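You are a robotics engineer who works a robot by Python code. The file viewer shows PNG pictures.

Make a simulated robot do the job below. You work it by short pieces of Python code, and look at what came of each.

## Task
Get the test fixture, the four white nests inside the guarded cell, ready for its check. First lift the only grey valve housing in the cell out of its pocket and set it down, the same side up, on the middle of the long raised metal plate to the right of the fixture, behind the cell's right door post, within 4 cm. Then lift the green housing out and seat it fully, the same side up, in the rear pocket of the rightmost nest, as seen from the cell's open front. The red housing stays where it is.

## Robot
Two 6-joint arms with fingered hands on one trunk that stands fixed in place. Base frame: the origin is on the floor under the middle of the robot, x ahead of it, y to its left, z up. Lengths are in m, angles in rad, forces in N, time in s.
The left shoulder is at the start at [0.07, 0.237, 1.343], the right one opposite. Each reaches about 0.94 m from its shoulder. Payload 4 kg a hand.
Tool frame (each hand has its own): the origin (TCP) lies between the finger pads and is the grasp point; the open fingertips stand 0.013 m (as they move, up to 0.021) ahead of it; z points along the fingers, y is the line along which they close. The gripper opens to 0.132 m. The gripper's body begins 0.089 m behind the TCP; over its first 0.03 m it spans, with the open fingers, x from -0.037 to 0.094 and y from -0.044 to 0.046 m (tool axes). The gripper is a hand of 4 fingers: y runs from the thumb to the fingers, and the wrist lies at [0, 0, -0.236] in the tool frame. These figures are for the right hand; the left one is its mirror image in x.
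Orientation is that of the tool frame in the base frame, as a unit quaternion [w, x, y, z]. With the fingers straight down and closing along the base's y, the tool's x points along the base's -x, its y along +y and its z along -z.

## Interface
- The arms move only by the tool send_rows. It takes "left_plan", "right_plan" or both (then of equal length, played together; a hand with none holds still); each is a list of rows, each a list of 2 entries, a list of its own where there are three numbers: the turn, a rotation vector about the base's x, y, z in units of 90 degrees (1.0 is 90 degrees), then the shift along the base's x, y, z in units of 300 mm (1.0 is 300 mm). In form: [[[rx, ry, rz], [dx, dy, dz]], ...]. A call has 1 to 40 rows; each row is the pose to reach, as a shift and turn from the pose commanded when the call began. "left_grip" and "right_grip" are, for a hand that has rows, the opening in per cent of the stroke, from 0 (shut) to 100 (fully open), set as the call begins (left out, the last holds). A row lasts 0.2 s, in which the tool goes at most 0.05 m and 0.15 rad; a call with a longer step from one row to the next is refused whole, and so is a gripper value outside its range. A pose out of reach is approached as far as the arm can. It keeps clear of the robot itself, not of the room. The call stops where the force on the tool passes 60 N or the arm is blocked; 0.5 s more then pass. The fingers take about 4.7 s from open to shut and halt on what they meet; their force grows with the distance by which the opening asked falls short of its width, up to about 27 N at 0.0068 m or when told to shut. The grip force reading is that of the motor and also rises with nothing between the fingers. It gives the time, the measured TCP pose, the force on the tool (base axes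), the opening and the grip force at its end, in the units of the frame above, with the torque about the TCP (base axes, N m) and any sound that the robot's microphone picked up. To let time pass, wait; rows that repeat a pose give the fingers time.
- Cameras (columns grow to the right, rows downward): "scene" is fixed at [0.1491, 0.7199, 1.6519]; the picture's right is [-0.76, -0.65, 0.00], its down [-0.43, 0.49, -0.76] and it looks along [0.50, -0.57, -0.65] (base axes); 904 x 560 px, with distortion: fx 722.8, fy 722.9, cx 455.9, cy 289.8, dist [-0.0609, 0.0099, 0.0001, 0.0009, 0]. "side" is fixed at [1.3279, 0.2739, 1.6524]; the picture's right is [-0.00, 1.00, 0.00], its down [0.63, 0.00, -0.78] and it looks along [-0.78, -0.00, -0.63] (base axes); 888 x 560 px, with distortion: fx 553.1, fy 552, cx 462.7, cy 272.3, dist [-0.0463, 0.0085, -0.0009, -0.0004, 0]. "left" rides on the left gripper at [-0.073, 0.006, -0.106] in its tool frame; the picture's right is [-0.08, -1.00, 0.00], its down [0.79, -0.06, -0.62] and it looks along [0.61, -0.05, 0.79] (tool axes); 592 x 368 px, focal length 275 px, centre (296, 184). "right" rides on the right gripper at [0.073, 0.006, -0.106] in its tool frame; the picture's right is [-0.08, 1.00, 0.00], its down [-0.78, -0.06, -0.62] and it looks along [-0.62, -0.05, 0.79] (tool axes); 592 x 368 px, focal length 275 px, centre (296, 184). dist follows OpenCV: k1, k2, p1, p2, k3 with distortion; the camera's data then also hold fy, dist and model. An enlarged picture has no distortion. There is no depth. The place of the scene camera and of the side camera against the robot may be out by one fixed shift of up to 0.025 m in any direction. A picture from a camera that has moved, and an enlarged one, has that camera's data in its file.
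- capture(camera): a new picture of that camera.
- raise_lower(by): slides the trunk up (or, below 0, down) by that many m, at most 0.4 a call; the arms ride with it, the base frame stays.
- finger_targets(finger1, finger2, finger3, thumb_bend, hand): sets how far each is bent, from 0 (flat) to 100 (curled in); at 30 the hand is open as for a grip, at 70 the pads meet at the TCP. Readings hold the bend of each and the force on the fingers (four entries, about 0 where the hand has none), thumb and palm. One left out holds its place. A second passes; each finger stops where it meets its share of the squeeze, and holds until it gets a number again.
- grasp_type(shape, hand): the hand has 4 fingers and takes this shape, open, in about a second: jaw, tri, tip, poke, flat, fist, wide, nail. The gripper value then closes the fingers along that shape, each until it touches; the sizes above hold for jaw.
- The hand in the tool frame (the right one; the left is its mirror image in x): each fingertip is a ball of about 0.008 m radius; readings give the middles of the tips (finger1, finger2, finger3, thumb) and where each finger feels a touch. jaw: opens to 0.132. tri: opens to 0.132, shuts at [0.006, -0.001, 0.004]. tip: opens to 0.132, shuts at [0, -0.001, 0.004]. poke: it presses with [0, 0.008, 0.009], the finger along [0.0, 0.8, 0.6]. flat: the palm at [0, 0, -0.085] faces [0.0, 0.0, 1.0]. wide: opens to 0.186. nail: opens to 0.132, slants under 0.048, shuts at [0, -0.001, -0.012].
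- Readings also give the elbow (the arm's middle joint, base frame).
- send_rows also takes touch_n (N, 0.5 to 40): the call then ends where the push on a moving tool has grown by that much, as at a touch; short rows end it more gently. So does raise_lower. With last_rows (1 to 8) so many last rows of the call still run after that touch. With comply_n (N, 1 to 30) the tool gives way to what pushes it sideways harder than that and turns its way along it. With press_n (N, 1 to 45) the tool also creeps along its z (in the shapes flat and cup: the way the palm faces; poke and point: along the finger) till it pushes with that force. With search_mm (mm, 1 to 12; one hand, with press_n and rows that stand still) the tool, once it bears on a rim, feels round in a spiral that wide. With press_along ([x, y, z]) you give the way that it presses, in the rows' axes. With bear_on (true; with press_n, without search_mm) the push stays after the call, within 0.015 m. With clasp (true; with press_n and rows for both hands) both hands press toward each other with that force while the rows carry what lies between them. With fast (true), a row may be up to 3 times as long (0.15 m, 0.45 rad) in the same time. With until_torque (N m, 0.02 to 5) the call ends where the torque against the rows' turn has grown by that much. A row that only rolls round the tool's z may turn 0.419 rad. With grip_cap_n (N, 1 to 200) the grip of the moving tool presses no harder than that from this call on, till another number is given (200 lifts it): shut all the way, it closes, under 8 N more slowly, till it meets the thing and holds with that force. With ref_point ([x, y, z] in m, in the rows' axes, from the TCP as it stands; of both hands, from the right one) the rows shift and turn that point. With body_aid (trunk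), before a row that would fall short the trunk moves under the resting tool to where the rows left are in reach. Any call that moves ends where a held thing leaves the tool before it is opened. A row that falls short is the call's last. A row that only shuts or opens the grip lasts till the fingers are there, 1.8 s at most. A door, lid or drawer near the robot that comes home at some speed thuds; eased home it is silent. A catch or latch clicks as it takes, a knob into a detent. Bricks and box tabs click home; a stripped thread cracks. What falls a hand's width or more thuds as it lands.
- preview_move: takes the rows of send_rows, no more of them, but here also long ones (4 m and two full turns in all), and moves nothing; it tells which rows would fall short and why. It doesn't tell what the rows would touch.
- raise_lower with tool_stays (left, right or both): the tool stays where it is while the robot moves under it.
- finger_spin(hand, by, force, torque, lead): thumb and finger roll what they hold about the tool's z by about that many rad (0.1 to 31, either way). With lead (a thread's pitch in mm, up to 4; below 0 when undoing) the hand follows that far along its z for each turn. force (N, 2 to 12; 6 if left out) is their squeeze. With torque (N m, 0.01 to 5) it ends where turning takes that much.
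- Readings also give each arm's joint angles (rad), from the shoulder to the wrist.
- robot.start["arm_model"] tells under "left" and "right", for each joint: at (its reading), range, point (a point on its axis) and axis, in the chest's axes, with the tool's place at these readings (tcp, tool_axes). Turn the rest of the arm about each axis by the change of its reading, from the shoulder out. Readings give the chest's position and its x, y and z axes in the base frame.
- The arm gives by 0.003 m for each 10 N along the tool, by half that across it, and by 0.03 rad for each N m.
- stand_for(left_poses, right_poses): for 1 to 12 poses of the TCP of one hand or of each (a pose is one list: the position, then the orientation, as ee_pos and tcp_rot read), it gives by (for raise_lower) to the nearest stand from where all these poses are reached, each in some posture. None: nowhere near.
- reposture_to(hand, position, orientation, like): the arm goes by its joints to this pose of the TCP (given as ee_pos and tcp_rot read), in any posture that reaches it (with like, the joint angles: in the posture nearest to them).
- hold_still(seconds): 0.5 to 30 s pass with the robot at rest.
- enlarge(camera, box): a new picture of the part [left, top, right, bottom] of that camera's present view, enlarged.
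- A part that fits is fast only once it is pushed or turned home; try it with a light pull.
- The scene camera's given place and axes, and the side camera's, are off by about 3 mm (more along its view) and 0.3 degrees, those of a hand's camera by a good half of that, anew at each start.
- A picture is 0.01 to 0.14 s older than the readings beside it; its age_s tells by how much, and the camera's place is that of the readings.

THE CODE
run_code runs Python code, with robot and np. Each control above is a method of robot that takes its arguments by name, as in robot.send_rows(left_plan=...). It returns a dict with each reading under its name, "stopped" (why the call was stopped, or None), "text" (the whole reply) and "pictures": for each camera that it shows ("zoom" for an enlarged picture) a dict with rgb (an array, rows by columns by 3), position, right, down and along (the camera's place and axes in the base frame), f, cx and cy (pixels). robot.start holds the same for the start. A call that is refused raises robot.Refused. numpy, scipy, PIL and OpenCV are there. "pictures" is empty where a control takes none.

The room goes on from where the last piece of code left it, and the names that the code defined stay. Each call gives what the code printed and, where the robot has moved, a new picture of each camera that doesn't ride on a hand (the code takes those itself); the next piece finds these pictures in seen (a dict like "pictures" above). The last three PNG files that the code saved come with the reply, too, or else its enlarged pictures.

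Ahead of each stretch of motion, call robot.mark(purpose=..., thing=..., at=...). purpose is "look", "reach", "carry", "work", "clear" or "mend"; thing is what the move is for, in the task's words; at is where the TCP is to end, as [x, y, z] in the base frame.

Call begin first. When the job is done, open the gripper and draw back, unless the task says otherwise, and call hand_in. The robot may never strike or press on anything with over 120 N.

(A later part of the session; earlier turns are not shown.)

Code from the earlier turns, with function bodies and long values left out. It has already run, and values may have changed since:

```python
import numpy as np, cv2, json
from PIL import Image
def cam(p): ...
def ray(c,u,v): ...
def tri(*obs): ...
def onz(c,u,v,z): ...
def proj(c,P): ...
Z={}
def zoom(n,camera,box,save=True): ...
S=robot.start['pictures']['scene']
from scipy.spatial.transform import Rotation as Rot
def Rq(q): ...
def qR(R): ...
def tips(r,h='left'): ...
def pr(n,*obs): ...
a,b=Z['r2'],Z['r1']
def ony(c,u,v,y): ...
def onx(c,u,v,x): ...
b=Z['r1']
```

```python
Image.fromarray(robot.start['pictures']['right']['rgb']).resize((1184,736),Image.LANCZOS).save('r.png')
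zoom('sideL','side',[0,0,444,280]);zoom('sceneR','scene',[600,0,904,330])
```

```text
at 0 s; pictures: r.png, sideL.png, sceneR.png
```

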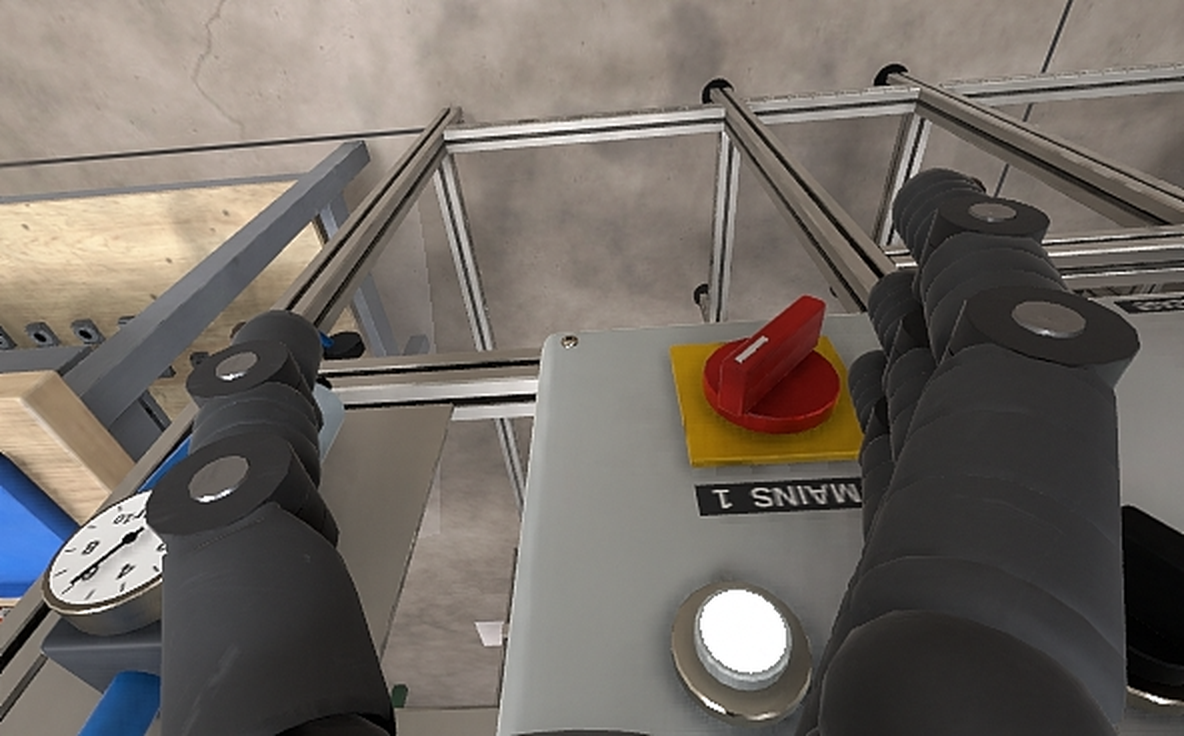

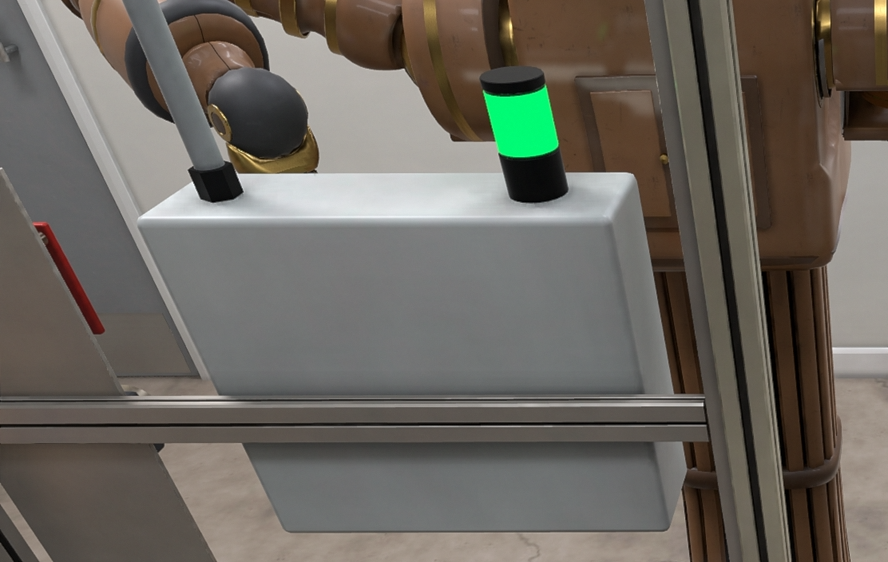

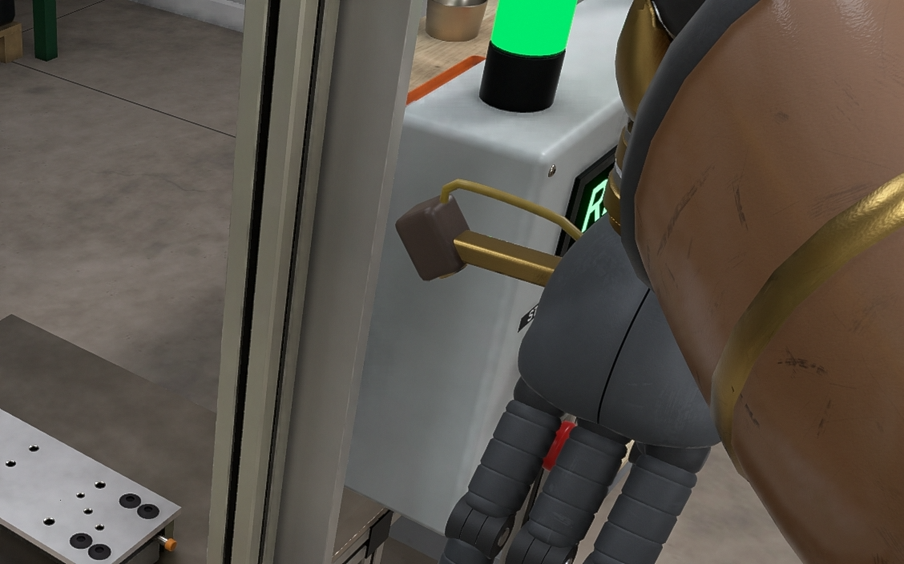

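```python
P=pr('box corner',(Z['sideL'],632,175),(Z['sceneR'],543,158))
RC=robot.start['pictures']['right']
for n,uv in [('switch plate',(335,173)),('switch plate',(346,232)),('button',(370,325)),('box corner',(272,168)),('handle',(403,150))]:
    print(n,onx(RC,*uv,P[0]))
AM=robot.start['arm_model']['left']
def fk(q,zc=1.3427):
    R=Rot.identity();t=np.zeros(3);pts=[]
    for i in range(7):
        p=np.array(AM['point'][i]);pts.append(R.apply(p)+t)
        if i==2: continue
        ax=np.array(AM['axis'][i]);ax/=np.linalg.norm(ax)
        Ri=Rot.from_rotvec(ax*(q[i]-AM['at'][i]))
        t=t+R.apply(p-Ri.apply(p));R=R*Ri
    o=np.array([0,0,zc])
    return R.apply(AM['tcp'])+t+o,R*Rot.from_matrix(np.array(AM['tool_axes']).T),np.array(pts)+o
from scipy.optimize import least_squares
idx=[0,1,3,4,5,6];lo=np.array(AM['range'])[idx,0];hi=np.array(AM['range'])[idx,1]
def ik(p,R,q0,zc):
    def full(x): q=np.zeros(7);q[idx]=x;return q
    def f(x):
        a,b,_=fk(full(x),zc);return np.r_[a-p,0.3*(b*R.inv()).as_rotvec()]
    s=least_squares(f,np.clip(np.array(q0)[idx],lo+1e-4,hi-1e-4),bounds=(lo,hi))
    return full(s.x),np.linalg.norm(s.fun)
R0=Rq([0,0,1,0]);q0=np.array(robot.start['left_joint angles'])
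def ori(yaw,ty=0,tx=0):
    # yaw about base z, then tilts about tool y, tool x (deg)
    return Rot.from_euler('z',yaw,degrees=True)*R0*Rot.from_euler('x',tx,degrees=True)*Rot.from_euler('y',ty,degrees=True)
def postd(pts,tcp):
    out=[]
    for a,b in ((pts[1],pts[3]),(pts[3],pts[5]),(pts[5],tcp)):
        L=a+(b-a)*np.linspace(0,1,40)[:,None]
        dx=np.maximum(np.maximum(0.46-L[:,0],L[:,0]-0.552),0);dy=np.maximum(np.maximum(0.09-L[:,1],L[:,1]-0.14),0)
        out.append(np.hypot(dx,dy).min())
    return np.array(out)
for zc in (1.3427,1.25,1.18):
  for tilt in (20,30,35,40):
    for yaw in (-90,-70,-60,-45,-30):
        R=ori(yaw,-tilt);p=np.array([0.839,0.132,0.985])
        q,e=ik(p,R,[1.2,0.8,0,0.8,-0.8,1.2,0],zc)
        a,b,pts=fk(q,zc)
        if e<0.02: print(zc,tilt,yaw,'z',R.apply([0,0,1]).round(2),'err',round(e,3),q.round(2),'wrist',pts[5].round(3),'elb',pts[3].round(2),postd(pts,a).round(3))
```

```text
box corner                         [0.4031 0.0161 1.3243] 0.0042
switch plate [ 0.4031 -0.3035  1.0188]
switch plate [ 0.4031 -0.3036  1.0878]
button [ 0.4031 -0.3004  1.1504]
box corner [ 0.4031 -0.3604  1.0049]
handle [ 0.4031 -0.2352  0.9882]
1.3427 30 -60 z [ 0.25 -0.43 -0.87] err 0.019 [ 1.27 -0.01  0.    0.18 -2.66  1.17 -2.73] wrist [0.756 0.233 1.191] elb [0.42 0.23 1.27] [0.102 0.094 0.224]
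1.3427 30 -45 z [ 0.35 -0.35 -0.87] err 0.0 [ 1.26 -0.03  0.    0.18 -2.75  1.08 -2.45] wrist [0.755 0.216 1.19 ] elb [0.42 0.23 1.26] [0.095 0.082 0.217]
1.3427 30 -30 z [ 0.43 -0.25 -0.87] err 0.014 [ 1.08 -0.05  0.    0.54 -2.86  1.17 -2.12] wrist [0.742 0.204 1.186] elb [0.4  0.22 1.2 ] [0.1   0.073 0.201]
1.3427 35 -60 z [ 0.29 -0.5  -0.82] err 0.015 [ 1.25  0.02  0.    0.18 -2.56  1.14 -2.79] wrist [0.753 0.247 1.18 ] elb [0.42 0.24 1.26] [0.11  0.103 0.228]
1.3427 35 -45 z [ 0.41 -0.41 -0.82] err 0.0 [ 1.08 -0.01  0.    0.51 -2.7   1.17 -2.43] wrist [0.743 0.228 1.179] elb [0.4  0.23 1.2 ] [0.109 0.09  0.21 ]
1.3427 35 -30 z [ 0.5  -0.29 -0.82] err 0.004 [ 0.96 -0.05  0.    0.75 -2.86  1.17 -2.1 ] wrist [0.723 0.204 1.178] elb [0.38 0.22 1.16] [0.112 0.071 0.182]
1.3427 40 -60 z [ 0.32 -0.56 -0.77] err 0.011 [ 1.23  0.04  0.    0.18 -2.46  1.12 -2.86] wrist [0.75  0.262 1.168] elb [0.42 0.25 1.25] [0.117 0.111 0.232]
1.3427 40 -45 z [ 0.45 -0.45 -0.77] err 0.0 [ 1.    0.    0.    0.63 -2.62  1.15 -2.46] wrist [0.731 0.239 1.166] elb [0.39 0.24 1.18] [0.121 0.098 0.205]
1.3427 40 -30 z [ 0.56 -0.32 -0.77] err 0.0 [ 0.88 -0.05  0.    0.86 -2.83  1.13 -2.11] wrist [0.707 0.208 1.166] elb [0.37 0.22 1.14] [0.124 0.073 0.17 ]
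1.25 20 -45 z [ 0.24 -0.24 -0.94] err 0.016 [ 1.49 -0.05  0.    0.04 -2.86  1.25 -2.36] wrist [0.768 0.2   1.204] elb [0.43 0.22 1.25] [0.084 0.071 0.224]
1.25 30 -60 z [ 0.25 -0.43 -0.87] err 0.008 [ 1.4  -0.    0.    0.18 -2.68  1.3  -2.67] wrist [0.77  0.234 1.189] elb [0.43 0.24 1.22] [0.1   0.095 0.237]
1.25 30 -45 z [ 0.35 -0.35 -0.87] err 0.0 [ 1.2  -0.03  0.    0.58 -2.8   1.39 -2.32] wrist [0.755 0.216 1.19 ] elb [0.41 0.23 1.15] [0.097 0.081 0.217]
1.25 30 -30 z [ 0.43 -0.25 -0.87] err 0.018 [ 1.11 -0.04  0.    0.74 -2.86  1.4  -2.06] wrist [0.741 0.209 1.186] elb [0.4  0.22 1.12] [0.098 0.076 0.201]
1.25 35 -70 z [ 0.2  -0.54 -0.82] err 0.019 [ 1.38  0.03  0.    0.18 -2.55  1.34 -2.88] wrist [0.769 0.257 1.179] elb [0.43 0.25 1.21] [0.112 0.108 0.245]
1.25 35 -60 z [ 0.29 -0.5  -0.82] err 0.002 [ 1.38  0.02  0.    0.18 -2.59  1.28 -2.72] wrist [0.769 0.249 1.179] elb [0.43 0.24 1.21] [0.108 0.104 0.243]
1.25 35 -45 z [ 0.41 -0.41 -0.82] err 0.0 [ 1.11 -0.01  0.    0.72 -2.73  1.39 -2.33] wrist [0.743 0.228 1.179] elb [0.41 0.23 1.12] [0.107 0.09  0.21 ]
1.25 35 -30 z [ 0.5  -0.29 -0.82] err 0.008 [ 1.02 -0.05  0.    0.89 -2.86  1.37 -2.05] wrist [0.723 0.208 1.177] elb [0.39 0.22 1.09] [0.105 0.074 0.184]
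1.25 40 -70 z [ 0.22 -0.6  -0.77] err 0.016 [ 1.36  0.05  0.    0.18 -2.45  1.33 -2.93] wrist [0.767 0.272 1.167] elb [0.43 0.25 1.21] [0.12  0.117 0.249]
1.25 40 -60 z [ 0.32 -0.56 -0.77] err 0.0 [ 1.26  0.04  0.    0.39 -2.5   1.33 -2.71] wrist [0.763 0.264 1.166] elb [0.42 0.25 1.17] [0.118 0.112 0.244]
1.25 40 -45 z [ 0.45 -0.45 -0.77] err 0.0 [ 1.04  0.    0.    0.82 -2.65  1.36 -2.34] wrist [0.731 0.239 1.166] elb [0.4  0.24 1.1 ] [0.118 0.099 0.205]
1.25 40 -30 z [ 0.56 -0.32 -0.77] err 0.0 [ 0.95 -0.05  0.    1.   -2.85  1.33 -2.04] wrist [0.707 0.208 1.166] elb [0.38 0.22 1.07] [0.113 0.073 0.17 ]
1.18 20 -45 z [ 0.24 -0.24 -0.94] err 0.016 [ 1.58 -0.05  0.    0.04 -2.86  1.35 -2.33] wrist [0.77  0.2   1.203] elb [0.43 0.22 1.22] [0.085 0.072 0.226]
1.18 30 -60 z [ 0.25 -0.43 -0.87] err 0.006 [ 1.5  -0.    0.    0.18 -2.69  1.4  -2.63] wrist [0.772 0.234 1.189] elb [0.43 0.24 1.18] [0.1   0.095 0.24 ]
1.18 30 -45 z [ 0.35 -0.35 -0.87] err 0.0 [ 1.28 -0.03  0.    0.62 -2.8   1.51 -2.28] wrist [0.755 0.216 1.19 ] elb [0.42 0.23 1.11] [0.093 0.082 0.217]
1.18 30 -30 z [ 0.43 -0.25 -0.87] err 0.018 [ 1.2  -0.04  0.    0.78 -2.86  1.51 -2.02] wrist [0.74  0.209 1.187] elb [0.41 0.22 1.08] [0.093 0.076 0.201]
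1.18 35 -70 z [ 0.2  -0.54 -0.82] err 0.016 [ 1.48  0.03  0.    0.18 -2.56  1.43 -2.83] wrist [0.772 0.258 1.177] elb [0.43 0.25 1.18] [0.112 0.109 0.249]
1.18 35 -60 z [ 0.29 -0.5  -0.82] err 0.0 [ 1.42  0.02  0.    0.3  -2.61  1.42 -2.64] wrist [0.771 0.249 1.179] elb [0.43 0.24 1.16] [0.108 0.104 0.245]
1.18 35 -45 z [ 0.41 -0.41 -0.82] err 0.0 [ 1.2  -0.01  0.    0.76 -2.73  1.5  -2.28] wrist [0.743 0.228 1.179] elb [0.41 0.23 1.08] [0.102 0.09  0.21 ]
1.18 35 -30 z [ 0.5  -0.29 -0.82] err 0.009 [ 1.11 -0.05  0.    0.93 -2.86  1.49 -2.01] wrist [0.723 0.209 1.177] elb [0.4  0.22 1.05] [0.097 0.075 0.185]
1.18 40 -70 z [ 0.22 -0.6  -0.77] err 0.012 [ 1.46  0.05  0.    0.18 -2.47  1.41 -2.87] wrist [0.771 0.273 1.165] elb [0.43 0.26 1.17] [0.12  0.117 0.253]
1.18 40 -60 z [ 0.32 -0.56 -0.77] err 0.0 [ 1.31  0.04  0.    0.5  -2.52  1.46 -2.62] wrist [0.763 0.264 1.166] elb [0.42 0.25 1.12] [0.117 0.112 0.244]
1.18 40 -45 z [ 0.45 -0.45 -0.77] err 0.0 [ 1.13  0.    0.    0.86 -2.66  1.47 -2.28] wrist [0.731 0.239 1.166] elb [0.41 0.24 1.05] [0.112 0.099 0.205]
1.18 40 -30 z [ 0.56 -0.32 -0.77] err 0.0 [ 1.04 -0.05  0.    1.04 -2.86  1.45 -2.  ] wrist [0.707 0.208 1.166] elb [0.39 0.22 1.03] [0.102 0.073 0.17 ]
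at 0 s; pictures: none, as the robot has not moved
```

```python
def gori(side,fwd,yaw=0):
    # pinch along base x (fingers at the rear); side>0: fingers point to -y; fwd>0: fingers point to +x
    return Rot.from_euler('z',yaw,degrees=True)*Rot.from_euler('y',-fwd,degrees=True)*ori(-90,-side)
def row(p,R,p0,R0_):
    return [((R*R0_.inv()).as_rotvec()/(np.pi/2)).tolist(),((np.array(p)-p0)/0.3).tolist()]
poses={'pre':([0.66,0.425,1.06],gori(35,5)),'grey':([0.66,0.43,0.955],gori(35,5)),'greyup':([0.66,0.43,1.03],gori(35,5)),
'plateup':([0.835,0.14,1.03],gori(35,9.6,40)),'plate':([0.835,0.14,0.98],gori(35,9.6,40)),'plate35':([0.835,0.14,0.98],gori(35,9.6,30)),'plate25':([0.835,0.14,0.98],gori(35,9.6,25)),
'green':([0.66,0.512,0.957],gori(0,7)),'rear':([0.76,0.425,0.955],gori(0,11.6)),'rearup':([0.76,0.425,1.0],gori(0,11.6)),'rear10':([0.76,0.425,0.955],gori(10,15))}
for n,(p,R) in poses.items():
    for g in ([0.8,0.3,0,1.2,0.5,-1.3,0.3],[0.8,0.3,0,1.2,-2.6,1.3,-2.6]):
        q,e=ik(np.array(p),R,g,1.3427);a,b,pts=fk(q)
        print(n,'z',R.apply([0,0,1]).round(2),'err',round(e,3),q.round(2),'wrist',pts[5].round(3),'elb',pts[3].round(2),postd(pts,a).round(3))
p0=np.array(robot.start['left_ee_pos'])
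r=robot.preview_move(left_plan=[row([0.35,0.45,1.1],ori(-40),p0,R0),row(*poses['pre'],p0,R0)]);print(r['text'])
print(robot.stand_for(left_poses=[list(poses[n][0])+qR(poses[n][1]) for n in ('grey','plate','green','rear')])['text'])
```

```text
pre z [ 0.07 -0.57 -0.82] err 0.0 [ 0.94  0.56  0.    0.84  0.97 -1.94 -0.2 ] wrist [0.643 0.561 1.253] elb [0.33 0.43 1.19] [0.307 0.314 0.305]
pre z [ 0.07 -0.57 -0.82] err 0.057 [ 0.74  0.62  0.    1.21 -2.01  1.92 -3.  ] wrist [0.6   0.53  1.269] elb [0.29 0.44 1.15] [0.337 0.338 0.273]
grey z [ 0.07 -0.57 -0.82] err 0.0 [ 0.92  0.52  0.    0.57  0.9  -1.74 -0.41] wrist [0.643 0.566 1.148] elb [0.34 0.41 1.18] [0.297 0.301 0.309]
grey z [ 0.07 -0.57 -0.82] err 0.088 [ 0.57  0.59  0.    1.24 -2.06  1.75 -3.  ] wrist [0.583 0.515 1.182] elb [0.26 0.44 1.11] [0.351 0.336 0.265]
greyup z [ 0.07 -0.57 -0.82] err 0.0 [ 0.93  0.55  0.    0.77  0.95 -1.89 -0.26] wrist [0.643 0.566 1.223] elb [0.33 0.43 1.19] [0.306 0.313 0.309]
greyup z [ 0.07 -0.57 -0.82] err 0.067 [ 0.69  0.62  0.    1.23 -2.02  1.87 -3.  ] wrist [0.594 0.529 1.244] elb [0.28 0.44 1.14] [0.343 0.341 0.273]
plateup z [ 0.47 -0.35 -0.81] err 0.0 [ 0.98 -0.02  0.    0.84  0.35 -1.3   0.66] wrist [0.723 0.223 1.221] elb [0.38 0.23 1.17] [0.117 0.086 0.19 ]
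plateup z [ 0.47 -0.35 -0.81] err 0.0 [ 0.98 -0.02  0.    0.84 -2.79  1.3  -2.49] wrist [0.723 0.223 1.221] elb [0.38 0.23 1.17] [0.117 0.086 0.19 ]
plate z [ 0.47 -0.35 -0.81] err 0.0 [ 0.95 -0.02  0.    0.73  0.37 -1.18  0.61] wrist [0.723 0.223 1.171] elb [0.38 0.23 1.16] [0.12  0.086 0.19 ]
plate z [ 0.47 -0.35 -0.81] err 0.0 [ 0.95 -0.02  0.    0.74 -2.77  1.18 -2.53] wrist [0.723 0.223 1.171] elb [0.38 0.23 1.16] [0.12  0.086 0.19 ]
plate35 z [ 0.41 -0.43 -0.81] err 0.0 [ 1.05  0.01  0.    0.54  0.49 -1.18  0.37] wrist [0.739 0.241 1.171] elb [0.4  0.24 1.19] [0.118 0.1   0.213]
plate35 z [ 0.41 -0.43 -0.81] err 0.0 [ 1.05  0.01  0.    0.54 -2.65  1.18 -2.77] wrist [0.739 0.241 1.171] elb [0.4  0.24 1.19] [0.118 0.1   0.213]
plate25 z [ 0.37 -0.46 -0.81] err 0.0 [ 1.15  0.02  0.    0.35  0.55 -1.14  0.23] wrist [0.748 0.249 1.171] elb [0.41 0.24 1.23] [0.115 0.104 0.225]
plate25 z [ 0.37 -0.46 -0.81] err 0.0 [ 1.15  0.02  0.    0.35 -2.59  1.14 -2.91] wrist [0.748 0.249 1.171] elb [0.41 0.24 1.23] [0.115 0.104 0.225]
green z [ 0.12  0.   -0.99] err 0.0 [ 0.76  0.51  0.    1.01  0.4  -1.7  -0.26] wrist [0.631 0.512 1.192] elb [0.31 0.41 1.14] [0.308 0.304 0.38 ]
green z [ 0.12  0.   -0.99] err 0.09 [ 0.5   0.59  0.    1.43 -2.59  1.72 -3.  ] wrist [0.564 0.48  1.198] elb [0.24 0.44 1.1 ] [0.36  0.323 0.34 ]
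rear z [ 0.2   0.   -0.98] err 0.0 [ 1.03  0.29  0.    0.59  0.2  -1.44 -0.24] wrist [0.712 0.425 1.187] elb [0.38 0.34 1.19] [0.214 0.213 0.327]
rear z [ 0.2   0.   -0.98] err 0.097 [ 0.75  0.31  0.    1.11 -2.86  1.59 -3.  ] wrist [0.656 0.402 1.19 ] elb [0.33 0.35 1.12] [0.246 0.226 0.282]
rearup z [ 0.2   0.   -0.98] err 0.0 [ 1.04  0.3   0.    0.7   0.2  -1.56 -0.23] wrist [0.712 0.425 1.232] elb [0.38 0.34 1.2 ] [0.217 0.215 0.327]
rearup z [ 0.2   0.   -0.98] err 0.094 [ 0.8   0.32  0.    1.15 -2.86  1.68 -3.  ] wrist [0.659 0.401 1.232] elb [0.34 0.35 1.13] [0.242 0.226 0.283]
rear10 z [ 0.25 -0.17 -0.95] err 0.0 [ 1.03  0.35  0.    0.56  0.43 -1.42 -0.33] wrist [0.7   0.466 1.18 ] elb [0.37 0.36 1.2 ] [0.237 0.236 0.353]
rear10 z [ 0.25 -0.17 -0.95] err 0.101 [ 0.71  0.35  0.    1.16 -2.72  1.56 -3.  ] wrist [0.642 0.418 1.19 ] elb [0.31 0.36 1.11] [0.265 0.243 0.292]
left hand would fall short: row 1, 2 (row 1: joint 3, 5 at its end (1 is at the shoulder); short by 0.253 m and 0.663 rad; another posture of the arm reaches the last pose; with body_aid the robot looks for a place from which the rows are in reach)
left fingertips at the last pose, as now bent (base frame): [[0.732, 0.402, 1.076], [0.733, 0.421, 1.063], [0.734, 0.44, 1.05], [0.584, 0.422, 1.051]]
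by: None
at 0 s; pictures: scene, side
```

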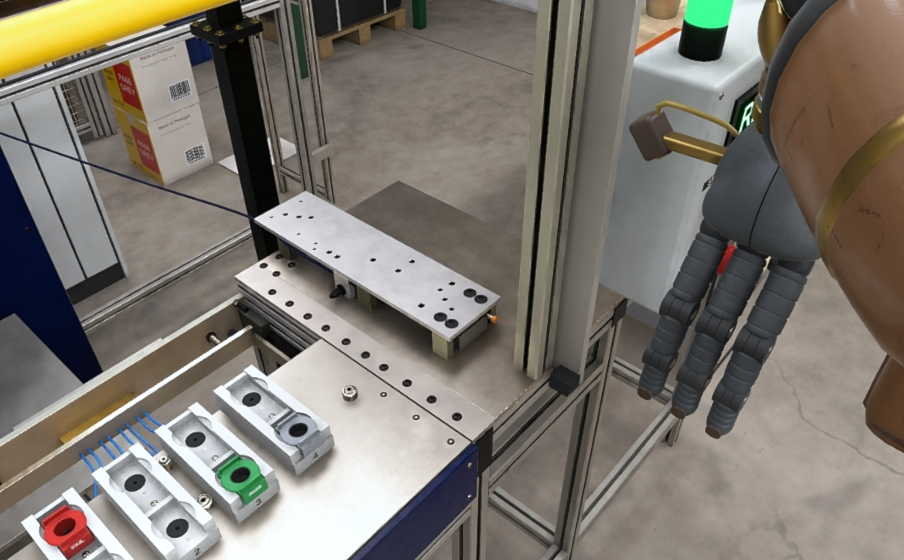

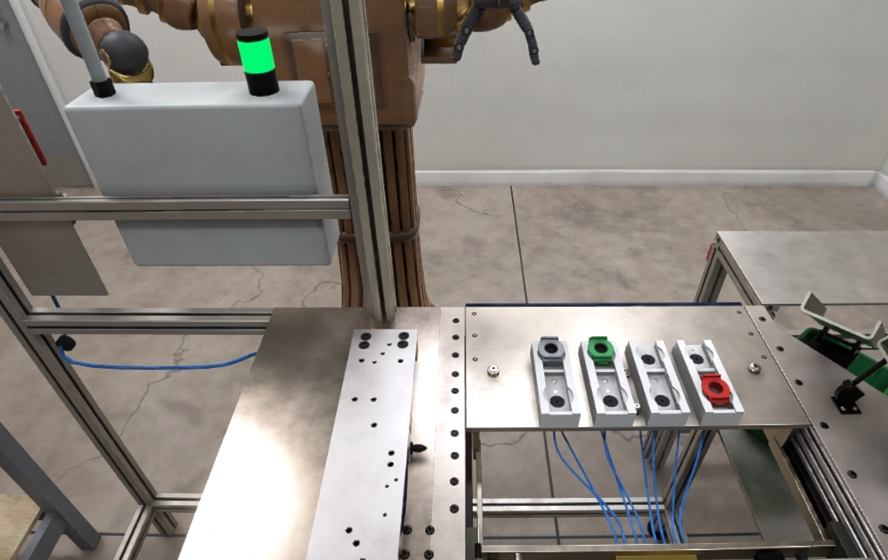

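```python
def sf(*ps):
    return robot.stand_for(left_poses=[list(map(float,p))+qR(R) for p,R in ps])['text']
import time
for n in poses:
    t=time.time();print(n,sf(poses[n]),round(time.time()-t,1))
```

```text
pre by: 0.0 0.1
grey by: -0.2 0.1
greyup by: -0.1 0.1
plateup by: -0.1 0.1
plate by: -0.1 0.1
plate35 by: None 0.1
plate25 by: None 0.1
green by: -0.1 0.1
rear by: None 0.1
rearup by: None 0.1
rear10 by: None 0.1
at 0 s; pictures: scene, side
```

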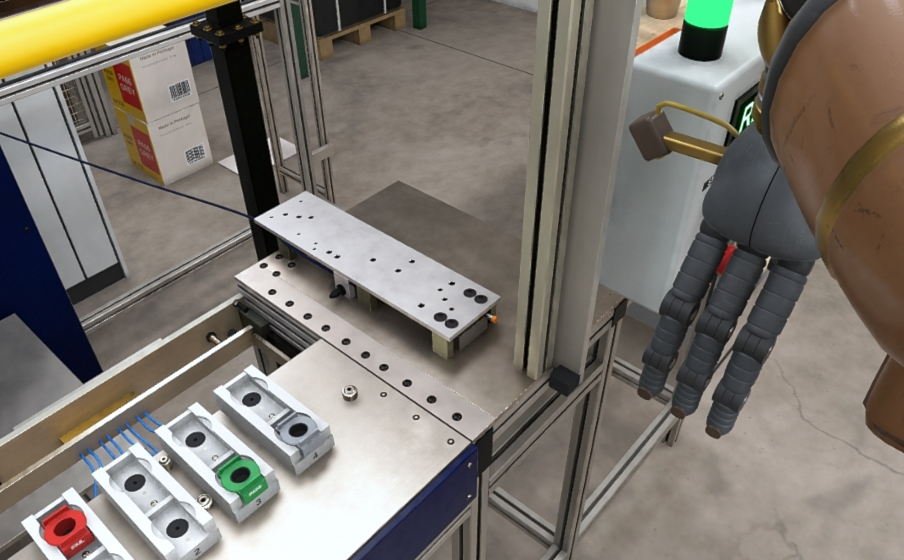

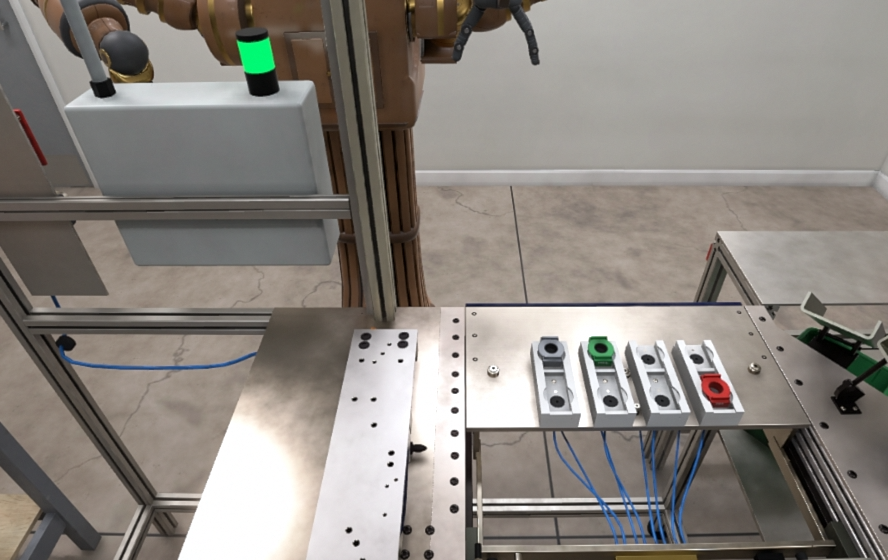

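```python
for n in poses:
    print(n,robot.preview_move(left_plan=[row(*poses[n],p0,R0)])['text'].split('\n')[0])
for side in (-20,-10,0,10):
    print(side,[(fwd,sf(([0.76,0.425,0.957],gori(side,fwd)))[4:]) for fwd in (8,10,12,14,16,18,20,25)])
```

```text
pre left hand would fall short: row 1 (row 1: joint 3, 5 at its end (1 is at the shoulder); short by 0.468 m and 1.588 rad; another posture of the arm reaches the last pose; with body_aid the robot looks for a place from which the rows are in reach)
grey left hand would fall short: row 1 (row 1: joint 3, 5 at its end (1 is at the shoulder); short by 0.541 m and 1.641 rad; another posture of the arm reaches the last pose; with body_aid the robot looks for a place from which the rows are in reach)
greyup left hand would fall short: row 1 (row 1: joint 3 at its end (1 is at the shoulder); short by 0.494 m and 1.623 rad; another posture of the arm reaches the last pose; with body_aid the robot looks for a place from which the rows are in reach)
plateup left hand would fall short: row 1 (row 1: joint 2 at its end (1 is at the shoulder); short by 0.548 m and 0.89 rad; another posture of the arm reaches the last pose; with body_aid the robot looks for a place from which the rows are in reach)
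plate left hand would fall short: row 1 (row 1: joint 2 at its end (1 is at the shoulder); short by 0.556 m and 0.873 rad; another posture of the arm reaches the last pose; with body_aid the robot looks for a place from which the rows are in reach)
plate35 left hand would fall short: row 1 (row 1: joint 2 at its end (1 is at the shoulder); short by 0.544 m and 0.96 rad; another posture of the arm reaches the last pose; with body_aid the robot looks for a place from which the rows are in reach)
plate25 left hand would fall short: row 1 (row 1: joint 2 at its end (1 is at the shoulder); short by 0.54 m and 1.012 rad; another posture of the arm reaches the last pose; with body_aid the robot looks for a place from which the rows are in reach)
green left hand would fall short: row 1 (row 1: joint 3 at its end (1 is at the shoulder); short by 0.541 m and 1.484 rad; another posture of the arm reaches the last pose; with body_aid the robot looks for a place from which the rows are in reach)
rear left hand would fall short: row 1 (row 1: joint 2 at its end (1 is at the shoulder); short by 0.305 m and 0.75 rad; another posture of the arm reaches the last pose; with body_aid the robot looks for a place from which the rows are in reach)
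rearup left hand would fall short: row 1 (row 1: joint 2 at its end (1 is at the shoulder); short by 0.295 m and 0.768 rad; another posture of the arm reaches the last pose; with body_aid the robot looks for a place from which the rows are in reach)
rear10 left hand would fall short: row 1 (row 1: joint 2 at its end (1 is at the shoulder); short by 0.23 m and 0.593 rad; another posture of the arm reaches the last pose; with body_aid the robot looks for a place from which the rows are in reach)
-20 [(8, 'None'), (10, '-0.1'), (12, '-0.1'), (14, '-0.1'), (16, '-0.1'), (18, '-0.1'), (20, '-0.1'), (25, '-0.1')]
-10 [(8, 'None'), (10, '-0.2'), (12, '-0.1'), (14, '-0.1'), (16, '-0.1'), (18, '-0.1'), (20, '-0.1'), (25, '-0.1')]
0 [(8, 'None'), (10, 'None'), (12, 'None'), (14, '-0.1'), (16, '-0.1'), (18, '-0.1'), (20, '-0.1'), (25, '-0.1')]
10 [(8, 'None'), (10, 'None'), (12, 'None'), (14, 'None'), (16, '-0.2'), (18, '-0.1'), (20, '-0.1'), (25, '-0.1')]
at 0 s; pictures: scene, side
```

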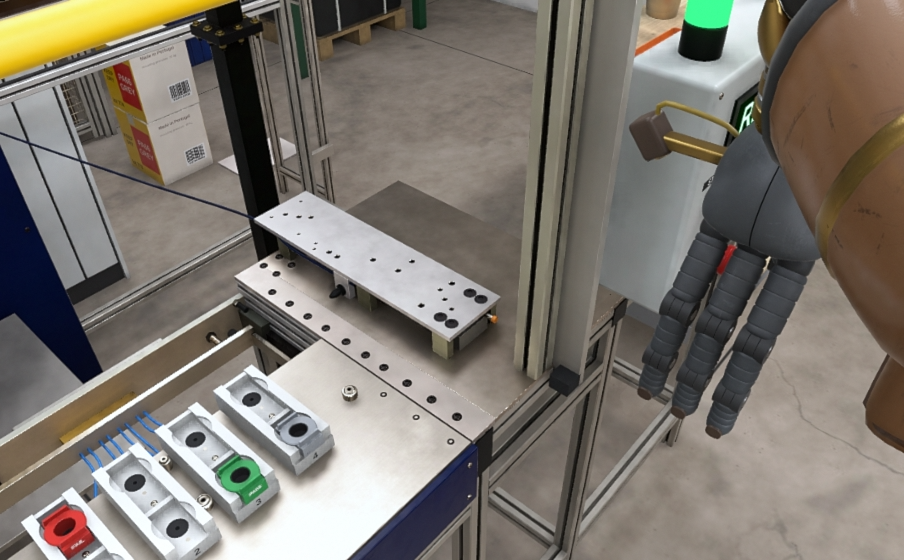

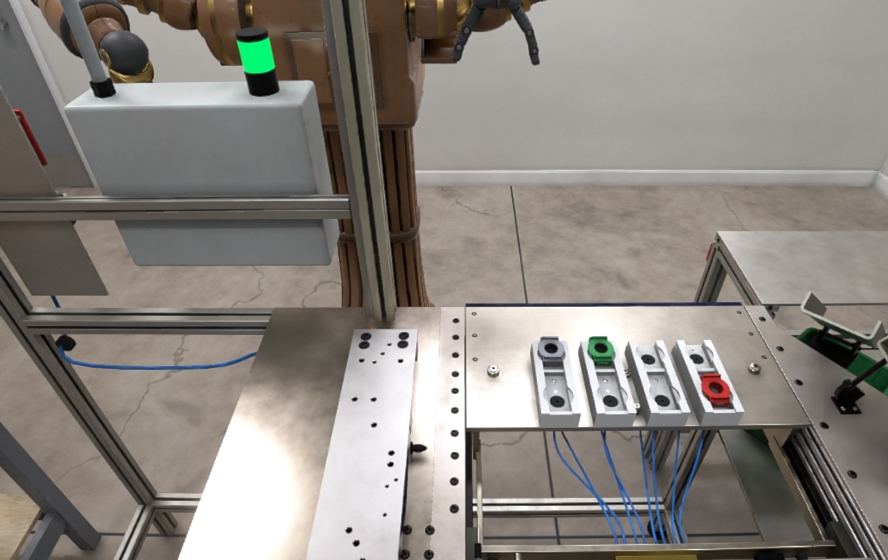

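```python
for zc,pose in ((1.3427,([0.64,0.425,1.06],gori(30,8))),(1.2427,([0.64,0.425,1.04],gori(25,15)))):
    q1,e=ik(np.array(pose[0]),pose[1],[0.8,0.3,0,1.2,0.5,-1.3,0.3],zc);print(zc,q1.round(2),e)
    s0=fk(q0,zc)[0]
    for s in np.linspace(0,1,11):
        a,b,pts=fk(q0+(q1-q0)*s,zc)
        u=np.array(pose[0])-s0;u/=np.linalg.norm(u);dv=a-s0
        print(round(s,1),'tcp',a.round(2),'wrist',pts[5].round(2),'elb',pts[3].round(2),'dev',round(np.linalg.norm(dv-u*(dv@u)),2),postd(pts,a).round(2))
for n,(p,R) in poses.items():
    q,e=ik(np.array(p),R,[0.8,0.3,0,1.2,0.5,-1.3,0.3],1.2427);a,b,pts=fk(q,1.2427)
    print(n,'err',round(e,3),q.round(2),'wrist',pts[5].round(3),'elb',pts[3].round(2),postd(pts,a).round(3))
```

```text
1.3427 [ 0.79  0.61  0.    1.11  1.03 -1.92 -0.1 ] 1.6379062904419362e-12
0.0 tcp [0.23 0.33 1.31] wrist [0.23 0.33 1.54] elb [0.02 0.58 1.44] dev 0.0 [0.4 0.3 0.3]
0.1 tcp [0.29 0.24 1.37] wrist [0.26 0.37 1.56] elb [0.05 0.59 1.41] dev 0.13 [0.4 0.3 0.2]
0.2 tcp [0.34 0.2  1.49] wrist [0.29 0.41 1.57] elb [0.08 0.59 1.38] dev 0.25 [0.4  0.32 0.13]
0.3 tcp [0.4  0.23 1.62] wrist [0.33 0.45 1.57] elb [0.11 0.59 1.35] dev 0.36 [0.4  0.34 0.11]
0.4 tcp [0.47 0.34 1.7 ] wrist [0.36 0.49 1.56] elb [0.14 0.59 1.31] dev 0.46 [0.4  0.37 0.2 ]
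0.5 tcp [0.56 0.49 1.7 ] wrist [0.4  0.53 1.53] elb [0.17 0.58 1.28] dev 0.53 [0.4  0.39 0.35]
0.6 tcp [0.65 0.61 1.61] wrist [0.45 0.56 1.5 ] elb [0.2  0.56 1.25] dev 0.53 [0.4  0.42 0.42]
0.7 tcp [0.71 0.66 1.45] wrist [0.49 0.57 1.45] elb [0.23 0.54 1.23] dev 0.45 [0.39 0.42 0.43]
0.8 tcp [0.73 0.63 1.28] wrist [0.53 0.58 1.39] elb [0.26 0.51 1.2 ] dev 0.31 [0.38 0.41 0.44]
0.9 tcp [0.71 0.54 1.14] wrist [0.57 0.57 1.33] elb [0.28 0.48 1.18] dev 0.15 [0.36 0.37 0.42]
1.0 tcp [0.64 0.42 1.06] wrist [0.61 0.54 1.26] elb [0.3  0.44 1.16] dev 0.0 [0.33 0.34 0.3 ]
1.2427 [ 0.82  0.66  0.    1.33  1.06 -1.96  0.02] 2.0830138289179524e-09
0.0 tcp [0.23 0.33 1.21] wrist [0.23 0.33 1.44] elb [0.02 0.58 1.34] dev 0.0 [0.4 0.3 0.3]
0.1 tcp [0.28 0.24 1.26] wrist [0.26 0.36 1.46] elb [0.05 0.59 1.31] dev 0.12 [0.4 0.3 0.2]
0.2 tcp [0.33 0.18 1.38] wrist [0.29 0.4  1.47] elb [0.08 0.59 1.28] dev 0.24 [0.4  0.31 0.14]
0.3 tcp [0.38 0.21 1.51] wrist [0.31 0.43 1.47] elb [0.11 0.59 1.25] dev 0.36 [0.4  0.33 0.1 ]
0.4 tcp [0.45 0.3  1.6 ] wrist [0.35 0.47 1.46] elb [0.14 0.59 1.22] dev 0.45 [0.4  0.34 0.16]
0.5 tcp [0.53 0.43 1.62] wrist [0.38 0.5  1.44] elb [0.17 0.58 1.19] dev 0.5 [0.4  0.36 0.29]
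0.6 tcp [0.62 0.55 1.55] wrist [0.42 0.52 1.42] elb [0.2  0.56 1.16] dev 0.49 [0.4  0.38 0.38]
0.7 tcp [0.69 0.61 1.41] wrist [0.46 0.54 1.38] elb [0.23 0.54 1.14] dev 0.41 [0.39 0.4  0.4 ]
0.8 tcp [0.72 0.59 1.25] wrist [0.5  0.54 1.34] elb [0.25 0.52 1.11] dev 0.28 [0.38 0.4  0.4 ]
0.9 tcp [0.7  0.52 1.12] wrist [0.54 0.54 1.3 ] elb [0.28 0.49 1.09] dev 0.13 [0.36 0.38 0.4 ]
1.0 tcp [0.64 0.43 1.04] wrist [0.58 0.52 1.25] elb [0.3  0.46 1.07] dev 0.0 [0.34 0.35 0.3 ]
pre err 0.026 [ 1.02  0.59  0.    0.95  1.05 -2.01 -0.06] wrist [0.634 0.563 1.238] elb [0.34 0.44 1.11] [0.31  0.321 0.307]
grey err 0.0 [ 0.95  0.56  0.    0.81  0.97 -1.93 -0.22] wrist [0.643 0.566 1.148] elb [0.33 0.43 1.09] [0.307 0.314 0.309]
greyup err 0.012 [ 1.02  0.58  0.    0.88  1.   -2.01 -0.12] wrist [0.641 0.567 1.216] elb [0.34 0.43 1.11] [0.307 0.317 0.312]
plateup err 0.0 [ 1.08 -0.02  0.    0.93  0.34 -1.48  0.73] wrist [0.723 0.223 1.221] elb [0.4  0.23 1.1 ] [0.106 0.086 0.19 ]
plate err 0.0 [ 1.02 -0.02  0.    0.9   0.34 -1.4   0.69] wrist [0.723 0.223 1.171] elb [0.39 0.23 1.08] [0.112 0.086 0.19 ]
plate35 err 0.0 [ 1.09  0.01  0.    0.76  0.46 -1.41  0.49] wrist [0.739 0.241 1.171] elb [0.4  0.24 1.11] [0.115 0.1   0.213]
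plate25 err 0.0 [ 1.14  0.02  0.    0.66  0.5  -1.41  0.39] wrist [0.748 0.249 1.171] elb [0.41 0.24 1.12] [0.116 0.104 0.225]
green err 0.0 [ 0.87  0.54  0.    1.11  0.41 -1.91 -0.24] wrist [0.631 0.512 1.192] elb [0.32 0.42 1.07] [0.307 0.307 0.38 ]
rear err 0.0 [ 1.09  0.31  0.    0.77  0.19 -1.68 -0.22] wrist [0.712 0.425 1.187] elb [0.39 0.34 1.11] [0.217 0.216 0.327]
rearup err 0.0 [ 1.15  0.31  0.    0.79  0.18 -1.76 -0.22] wrist [0.712 0.425 1.232] elb [0.39 0.35 1.13] [0.216 0.215 0.327]
rear10 err 0.0 [ 1.08  0.37  0.    0.76  0.42 -1.65 -0.26] wrist [0.7   0.466 1.18 ] elb [0.38 0.37 1.11] [0.242 0.242 0.353]
at 0 s; pictures: none, as the robot has not moved
```

```python
def tori(side,fwd,yaw=0):
    # pinch along base x, thumb at the rear
    return gori(side,fwd,yaw)*Rot.from_euler('z',180,degrees=True)
G=[0.8,0.3,0,1.2,-2.5,1.4,-0.2]
for zc,pose in ((1.3427,([0.62,0.425,1.05],tori(30,10))),(1.3427,([0.5,0.40,1.05],tori(30,15))),(1.2927,([0.62,0.425,1.03],tori(30,12)))):
    q1,e=ik(np.array(pose[0]),pose[1],G,zc);print(zc,q1.round(2),e)
    s0=fk(q0,zc)[0]
    for s in np.linspace(0,1,11):
        a,b,pts=fk(q0+(q1-q0)*s,zc)
        u=np.array(pose[0])-s0;u/=np.linalg.norm(u);dv=a-s0
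        print(round(s,1),'tcp',a.round(2),'wrist',pts[5].round(2),'elb',pts[3].round(2),'dev',round(np.linalg.norm(dv-u*(dv@u)),2),postd(pts,a).round(2))
for zc in (1.3427,1.2927,1.2427):
  print(zc)
  for n,(p,R) in {'grey':([0.66,0.43,0.955],tori(33,7)),'greyup':([0.66,0.43,1.0],tori(33,11.6)),'plate':([0.835,0.14,0.98],tori(33,11.6,30)),
   'green':([0.66,0.514,0.957],tori(8,8)),'greenup':([0.66,0.514,0.99],tori(8,12.6)),'rearup':([0.76,0.427,0.99],tori(8,12.6)),'rear':([0.76,0.427,0.955],tori(8,12.6)),'rear5':([0.76,0.427,0.955],tori(5,12.6))}.items():
    q,e=ik(np.array(p),R,G,zc);a,b,pts=fk(q,zc)
    print(n,'err',round(e,3),q.round(2),'wrist',pts[5].round(3),'elb',pts[3].round(2),postd(pts,a).round(3))
```

```text
1.3427 [ 0.68  0.66  0.    1.24 -2.02  1.87 -0.06] 1.6791117100289183e-11
0.0 tcp [0.23 0.33 1.31] wrist [0.23 0.33 1.54] elb [0.02 0.58 1.44] dev 0.0 [0.4 0.3 0.3]
0.1 tcp [0.29 0.34 1.33] wrist [0.26 0.37 1.56] elb [0.05 0.59 1.41] dev 0.05 [0.4  0.3  0.27]
0.2 tcp [0.34 0.36 1.34] wrist [0.29 0.4  1.57] elb [0.08 0.59 1.38] dev 0.09 [0.4  0.31 0.25]
0.3 tcp [0.39 0.38 1.34] wrist [0.33 0.44 1.56] elb [0.11 0.59 1.35] dev 0.12 [0.4  0.33 0.25]
0.4 tcp [0.44 0.4  1.34] wrist [0.36 0.48 1.55] elb [0.14 0.59 1.32] dev 0.14 [0.4  0.35 0.26]
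0.5 tcp [0.49 0.43 1.32] wrist [0.4  0.51 1.52] elb [0.16 0.58 1.28] dev 0.16 [0.4  0.37 0.29]
0.6 tcp [0.53 0.44 1.28] wrist [0.44 0.54 1.48] elb [0.19 0.56 1.25] dev 0.15 [0.4 0.4 0.3]
0.7 tcp [0.56 0.46 1.24] wrist [0.48 0.56 1.44] elb [0.21 0.54 1.22] dev 0.14 [0.39 0.41 0.32]
0.8 tcp [0.59 0.46 1.18] wrist [0.52 0.56 1.38] elb [0.24 0.52 1.19] dev 0.11 [0.39 0.41 0.32]
0.9 tcp [0.61 0.45 1.12] wrist [0.55 0.56 1.32] elb [0.25 0.49 1.17] dev 0.06 [0.37 0.39 0.31]
1.0 tcp [0.62 0.42 1.05] wrist [0.58 0.54 1.25] elb [0.27 0.46 1.14] dev 0.0 [0.35 0.36 0.29]
1.3427 [ 0.07  1.17  0.    1.82 -1.49  1.38  0.15] 3.1178734314083216e-09
0.0 tcp [0.23 0.33 1.31] wrist [0.23 0.33 1.54] elb [0.02 0.58 1.44] dev 0.0 [0.4 0.3 0.3]
0.1 tcp [0.27 0.33 1.31] wrist [0.26 0.35 1.54] elb [0.04 0.59 1.43] dev 0.02 [0.4  0.29 0.27]
0.2 tcp [0.31 0.33 1.3 ] wrist [0.29 0.37 1.53] elb [0.06 0.59 1.41] dev 0.05 [0.4  0.28 0.24]
0.3 tcp [0.34 0.33 1.29] wrist [0.32 0.39 1.52] elb [0.08 0.59 1.39] dev 0.06 [0.4  0.29 0.22]
0.4 tcp [0.38 0.33 1.27] wrist [0.35 0.41 1.5 ] elb [0.09 0.6  1.36] dev 0.08 [0.4  0.29 0.21]
0.5 tcp [0.41 0.34 1.25] wrist [0.38 0.43 1.47] elb [0.11 0.59 1.34] dev 0.08 [0.4  0.3  0.21]
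0.6 tcp [0.44 0.35 1.22] wrist [0.4  0.45 1.44] elb [0.11 0.59 1.31] dev 0.08 [0.4  0.32 0.21]
0.7 tcp [0.46 0.36 1.19] wrist [0.42 0.47 1.4 ] elb [0.12 0.59 1.29] dev 0.08 [0.4  0.33 0.22]
0.8 tcp [0.48 0.37 1.15] wrist [0.44 0.49 1.35] elb [0.12 0.58 1.26] dev 0.06 [0.4  0.35 0.23]
0.9 tcp [0.49 0.39 1.1 ] wrist [0.44 0.5  1.3 ] elb [0.12 0.58 1.23] dev 0.04 [0.4  0.36 0.25]
1.0 tcp [0.5  0.4  1.05] wrist [0.45 0.52 1.25] elb [0.11 0.57 1.2 ] dev 0.0 [0.4  0.38 0.26]
1.2927 [ 0.69  0.69  0.    1.29 -1.97  1.89 -0.02] 4.312428937911231e-11
0.0 tcp [0.23 0.33 1.26] wrist [0.23 0.33 1.49] elb [0.02 0.58 1.39] dev 0.0 [0.4 0.3 0.3]
0.1 tcp [0.29 0.34 1.27] wrist [0.26 0.37 1.51] elb [0.05 0.59 1.36] dev 0.04 [0.4  0.3  0.27]
0.2 tcp [0.34 0.36 1.29] wrist [0.29 0.4  1.52] elb [0.08 0.59 1.33] dev 0.08 [0.4  0.31 0.25]
0.3 tcp [0.39 0.38 1.29] wrist [0.32 0.44 1.51] elb [0.11 0.59 1.3 ] dev 0.11 [0.4  0.33 0.25]
0.4 tcp [0.43 0.4  1.29] wrist [0.36 0.47 1.5 ] elb [0.13 0.59 1.27] dev 0.13 [0.4  0.35 0.26]
0.5 tcp [0.48 0.42 1.27] wrist [0.39 0.5  1.48] elb [0.16 0.58 1.24] dev 0.14 [0.4  0.37 0.28]
0.6 tcp [0.52 0.44 1.24] wrist [0.43 0.53 1.44] elb [0.19 0.57 1.21] dev 0.14 [0.4  0.39 0.3 ]
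0.7 tcp [0.55 0.45 1.2 ] wrist [0.47 0.55 1.4 ] elb [0.21 0.55 1.18] dev 0.13 [0.4  0.41 0.31]
0.8 tcp [0.58 0.45 1.15] wrist [0.51 0.56 1.35] elb [0.23 0.52 1.15] dev 0.1 [0.39 0.41 0.31]
0.9 tcp [0.61 0.44 1.09] wrist [0.54 0.56 1.29] elb [0.25 0.5  1.12] dev 0.06 [0.37 0.39 0.31]
1.0 tcp [0.62 0.42 1.03] wrist [0.58 0.54 1.23] elb [0.27 0.46 1.1 ] dev 0.0 [0.36 0.36 0.29]
1.3427
grey err 0.0 [ 0.85  0.53  0.    0.7  -2.22  1.73 -0.37] wrist [0.636 0.559 1.152] elb [0.32 0.42 1.16] [0.305 0.309 0.309]
greyup err 0.0 [ 0.78  0.58  0.    0.92 -2.12  1.76 -0.28] wrist [0.62  0.559 1.194] elb [0.3  0.43 1.15] [0.324 0.329 0.309]
plate err 0.0 [ 1.03 -0.01  0.    0.6  -2.72  1.19  0.4 ] wrist [0.736 0.232 1.174] elb [0.39 0.23 1.19] [0.115 0.093 0.206]
green err 0.0 [ 0.79  0.55  0.    0.91 -2.58  1.68 -0.32] wrist [0.627 0.547 1.189] elb [0.31 0.42 1.15] [0.317 0.319 0.389]
greenup err 0.0 [ 0.74  0.6   0.    1.07 -2.49  1.7  -0.26] wrist [0.609 0.547 1.218] elb [0.29 0.44 1.14] [0.334 0.337 0.389]
rearup err 0.0 [ 1.08  0.34  0.    0.58 -2.78  1.51 -0.3 ] wrist [0.709 0.46  1.218] elb [0.38 0.36 1.21] [0.231 0.231 0.354]
rear err 0.0 [ 1.09  0.34  0.    0.46 -2.79  1.41 -0.33] wrist [0.709 0.46  1.183] elb [0.38 0.35 1.21] [0.228 0.228 0.354]
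rear5 err 0.0 [ 1.05  0.32  0.    0.54 -2.84  1.43 -0.29] wrist [0.709 0.448 1.185] elb [0.38 0.35 1.2 ] [0.225 0.224 0.345]
1.2927
grey err 0.0 [ 0.86  0.55  0.    0.82 -2.19  1.83 -0.27] wrist [0.636 0.559 1.152] elb [0.32 0.42 1.12] [0.311 0.316 0.309]
greyup err 0.0 [ 0.83  0.6   0.    0.99 -2.09  1.85 -0.2 ] wrist [0.62  0.559 1.194] elb [0.31 0.44 1.12] [0.326 0.333 0.309]
plate err 0.0 [ 1.04 -0.01  0.    0.72 -2.74  1.31  0.46] wrist [0.736 0.232 1.174] elb [0.39 0.23 1.14] [0.114 0.093 0.206]
green err 0.0 [ 0.83  0.57  0.    0.98 -2.57  1.79 -0.28] wrist [0.627 0.547 1.189] elb [0.31 0.43 1.11] [0.318 0.323 0.389]
greenup err 0.0 [ 0.79  0.62  0.    1.12 -2.49  1.8  -0.23] wrist [0.609 0.547 1.218] elb [0.3  0.44 1.11] [0.333 0.339 0.389]
rearup err 0.0 [ 1.11  0.35  0.    0.67 -2.79  1.63 -0.27] wrist [0.709 0.46  1.218] elb [0.38 0.36 1.17] [0.233 0.233 0.354]
rear err 0.0 [ 1.08  0.35  0.    0.62 -2.78  1.55 -0.29] wrist [0.709 0.46  1.183] elb [0.38 0.36 1.16] [0.232 0.232 0.354]
rear5 err 0.0 [ 1.06  0.33  0.    0.67 -2.84  1.56 -0.26] wrist [0.709 0.448 1.185] elb [0.38 0.35 1.15] [0.228 0.228 0.345]
1.2427
grey err 0.0 [ 0.9   0.57  0.    0.9  -2.17  1.91 -0.2 ] wrist [0.636 0.559 1.152] elb [0.33 0.43 1.08] [0.313 0.32  0.309]
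greyup err 0.0 [ 0.89  0.61  0.    1.03 -2.08  1.92 -0.14] wrist [0.62  0.559 1.194] elb [0.32 0.44 1.08] [0.324 0.334 0.309]
plate err 0.0 [ 1.08 -0.01  0.    0.79 -2.75  1.41  0.5 ] wrist [0.736 0.232 1.174] elb [0.4  0.23 1.1 ] [0.111 0.093 0.206]
green err 0.0 [ 0.89  0.58  0.    1.03 -2.57  1.88 -0.26] wrist [0.627 0.547 1.189] elb [0.32 0.43 1.08] [0.317 0.324 0.389]
greenup err 0.0 [ 0.87  0.63  0.    1.14 -2.49  1.89 -0.21] wrist [0.609 0.547 1.218] elb [0.31 0.45 1.08] [0.329 0.338 0.389]
rearup err 0.0 [ 1.16  0.36  0.    0.72 -2.8   1.72 -0.25] wrist [0.709 0.46  1.218] elb [0.39 0.36 1.14] [0.233 0.233 0.354]
rear err 0.0 [ 1.12  0.36  0.    0.69 -2.79  1.66 -0.26] wrist [0.709 0.46  1.183] elb [0.39 0.36 1.12] [0.233 0.234 0.354]
rear5 err 0.0 [ 1.1   0.34  0.    0.74 -2.84  1.67 -0.24] wrist [0.709 0.448 1.185] elb [0.38 0.36 1.12] [0.229 0.229 0.345]
at 0 s; pictures: none, as the robot has not moved
```

```python
def show(r,full=False):
    global last
    last=r
    print('t',r['time'],'stopped',r['stopped'])
    for k in ('left_ee_pos','left_tcp_rot','left_force','left_ft_torque','left_grip_width','left_grip_force','left_finger forces','left_bend','left_fingertips','left_joint angles','chest position','right_ee_pos'):
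        print(' ',k,np.array(r[k]).tolist())
    if full: print(r['text'])
robot.mark(purpose='reach',thing='grey valve housing',at=[0.662,0.43,0.955])
r=robot.raise_lower(by=-0.1,tool_stays='right');show(r)
r=robot.grasp_type(shape='tip',hand='left');show(r)
ZC=r['chest position'][2]
qa=np.array(r['left_joint angles']);pa=np.array(r['left_ee_pos']);Ra=Rq(r['left_tcp_rot'])
pre=(np.array([0.65,0.43,1.025]),tori(33,9))
q1,e=ik(*pre,G,ZC);print(q1,e)
rows=[row(*fk(qa+(q1-qa)*s,ZC)[:2],pa,Ra) for s in np.linspace(0,1,21)[1:]]
print(robot.preview_move(left_plan=rows)['text'])
```

```text
t 2.0 stopped None
  left_ee_pos [0.2339, 0.333, 1.2085]
  left_tcp_rot [-0.001, 0.0, 1.0, 0.0]
  left_force [-0.2, -0.3, 0.6]
  left_ft_torque [-0.05, 0.04, 0.0]
  left_grip_width 0.1319
  left_grip_force 0.0
  left_finger forces [0.0, 0.1, 0.1, 0.0, 0.1, 0.0]
  left_bend [30.0, 30.0, 30.0, 30.0]
  left_fingertips [[-0.0231, 0.0743, 0.0054], [-0.0006, 0.0747, 0.0051], [0.0227, 0.0744, 0.005], [0.0003, -0.0762, 0.0047]]
  left_joint angles [0.766, 1.878, 0.0, 2.508, -0.782, 1.808, -0.66]
  chest position [0.0002, 0.0006, 1.2422]
  right_ee_pos [0.33, -0.3318, 1.1129]
t 2.9 stopped None
  left_ee_pos [0.234, 0.3327, 1.2084]
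  left_tcp_rot [-0.001, 0.0, 1.0, -0.001]
  left_force [0.2, -0.3, -0.1]
  left_ft_torque [0.0, -0.02, 0.0]
  left_grip_width 0.132
  left_grip_force 0.1
  left_finger forces [0.0, 0.0, 0.0, 0.0, 0.0, 0.0]
  left_bend [3.0, 30.0, 3.0, 26.0]
  left_fingertips [[-0.0231, 0.101, -0.011], [-0.0006, 0.0747, 0.0051], [0.0228, 0.1015, -0.0113], [0.0003, -0.0762, 0.0047]]
  left_joint angles [0.766, 1.878, 0.0, 2.508, -0.784, 1.808, -0.658]
  chest position [0.0003, 0.0006, 1.2424]
  right_ee_pos [0.3299, -0.3318, 1.1124]
[ 0.9274  0.6184  0.      1.0495 -2.0796  2.0039 -0.0789] 5.7867164634153275e-06
left hand would fall short: row 6 (row 6: the arm can't take that pose from this posture; short by 0.028 m and 0.105 rad; another posture of the arm reaches the last pose; with body_aid the robot looks for a place from which the rows are in reach)
left fingertips at the last pose, as now bent (base frame): [[0.551, 0.456, 1.005], [0.578, 0.428, 1.009], [0.547, 0.417, 1.03], [0.726, 0.428, 1.033]]
at 3 s; pictures: scene, side
```

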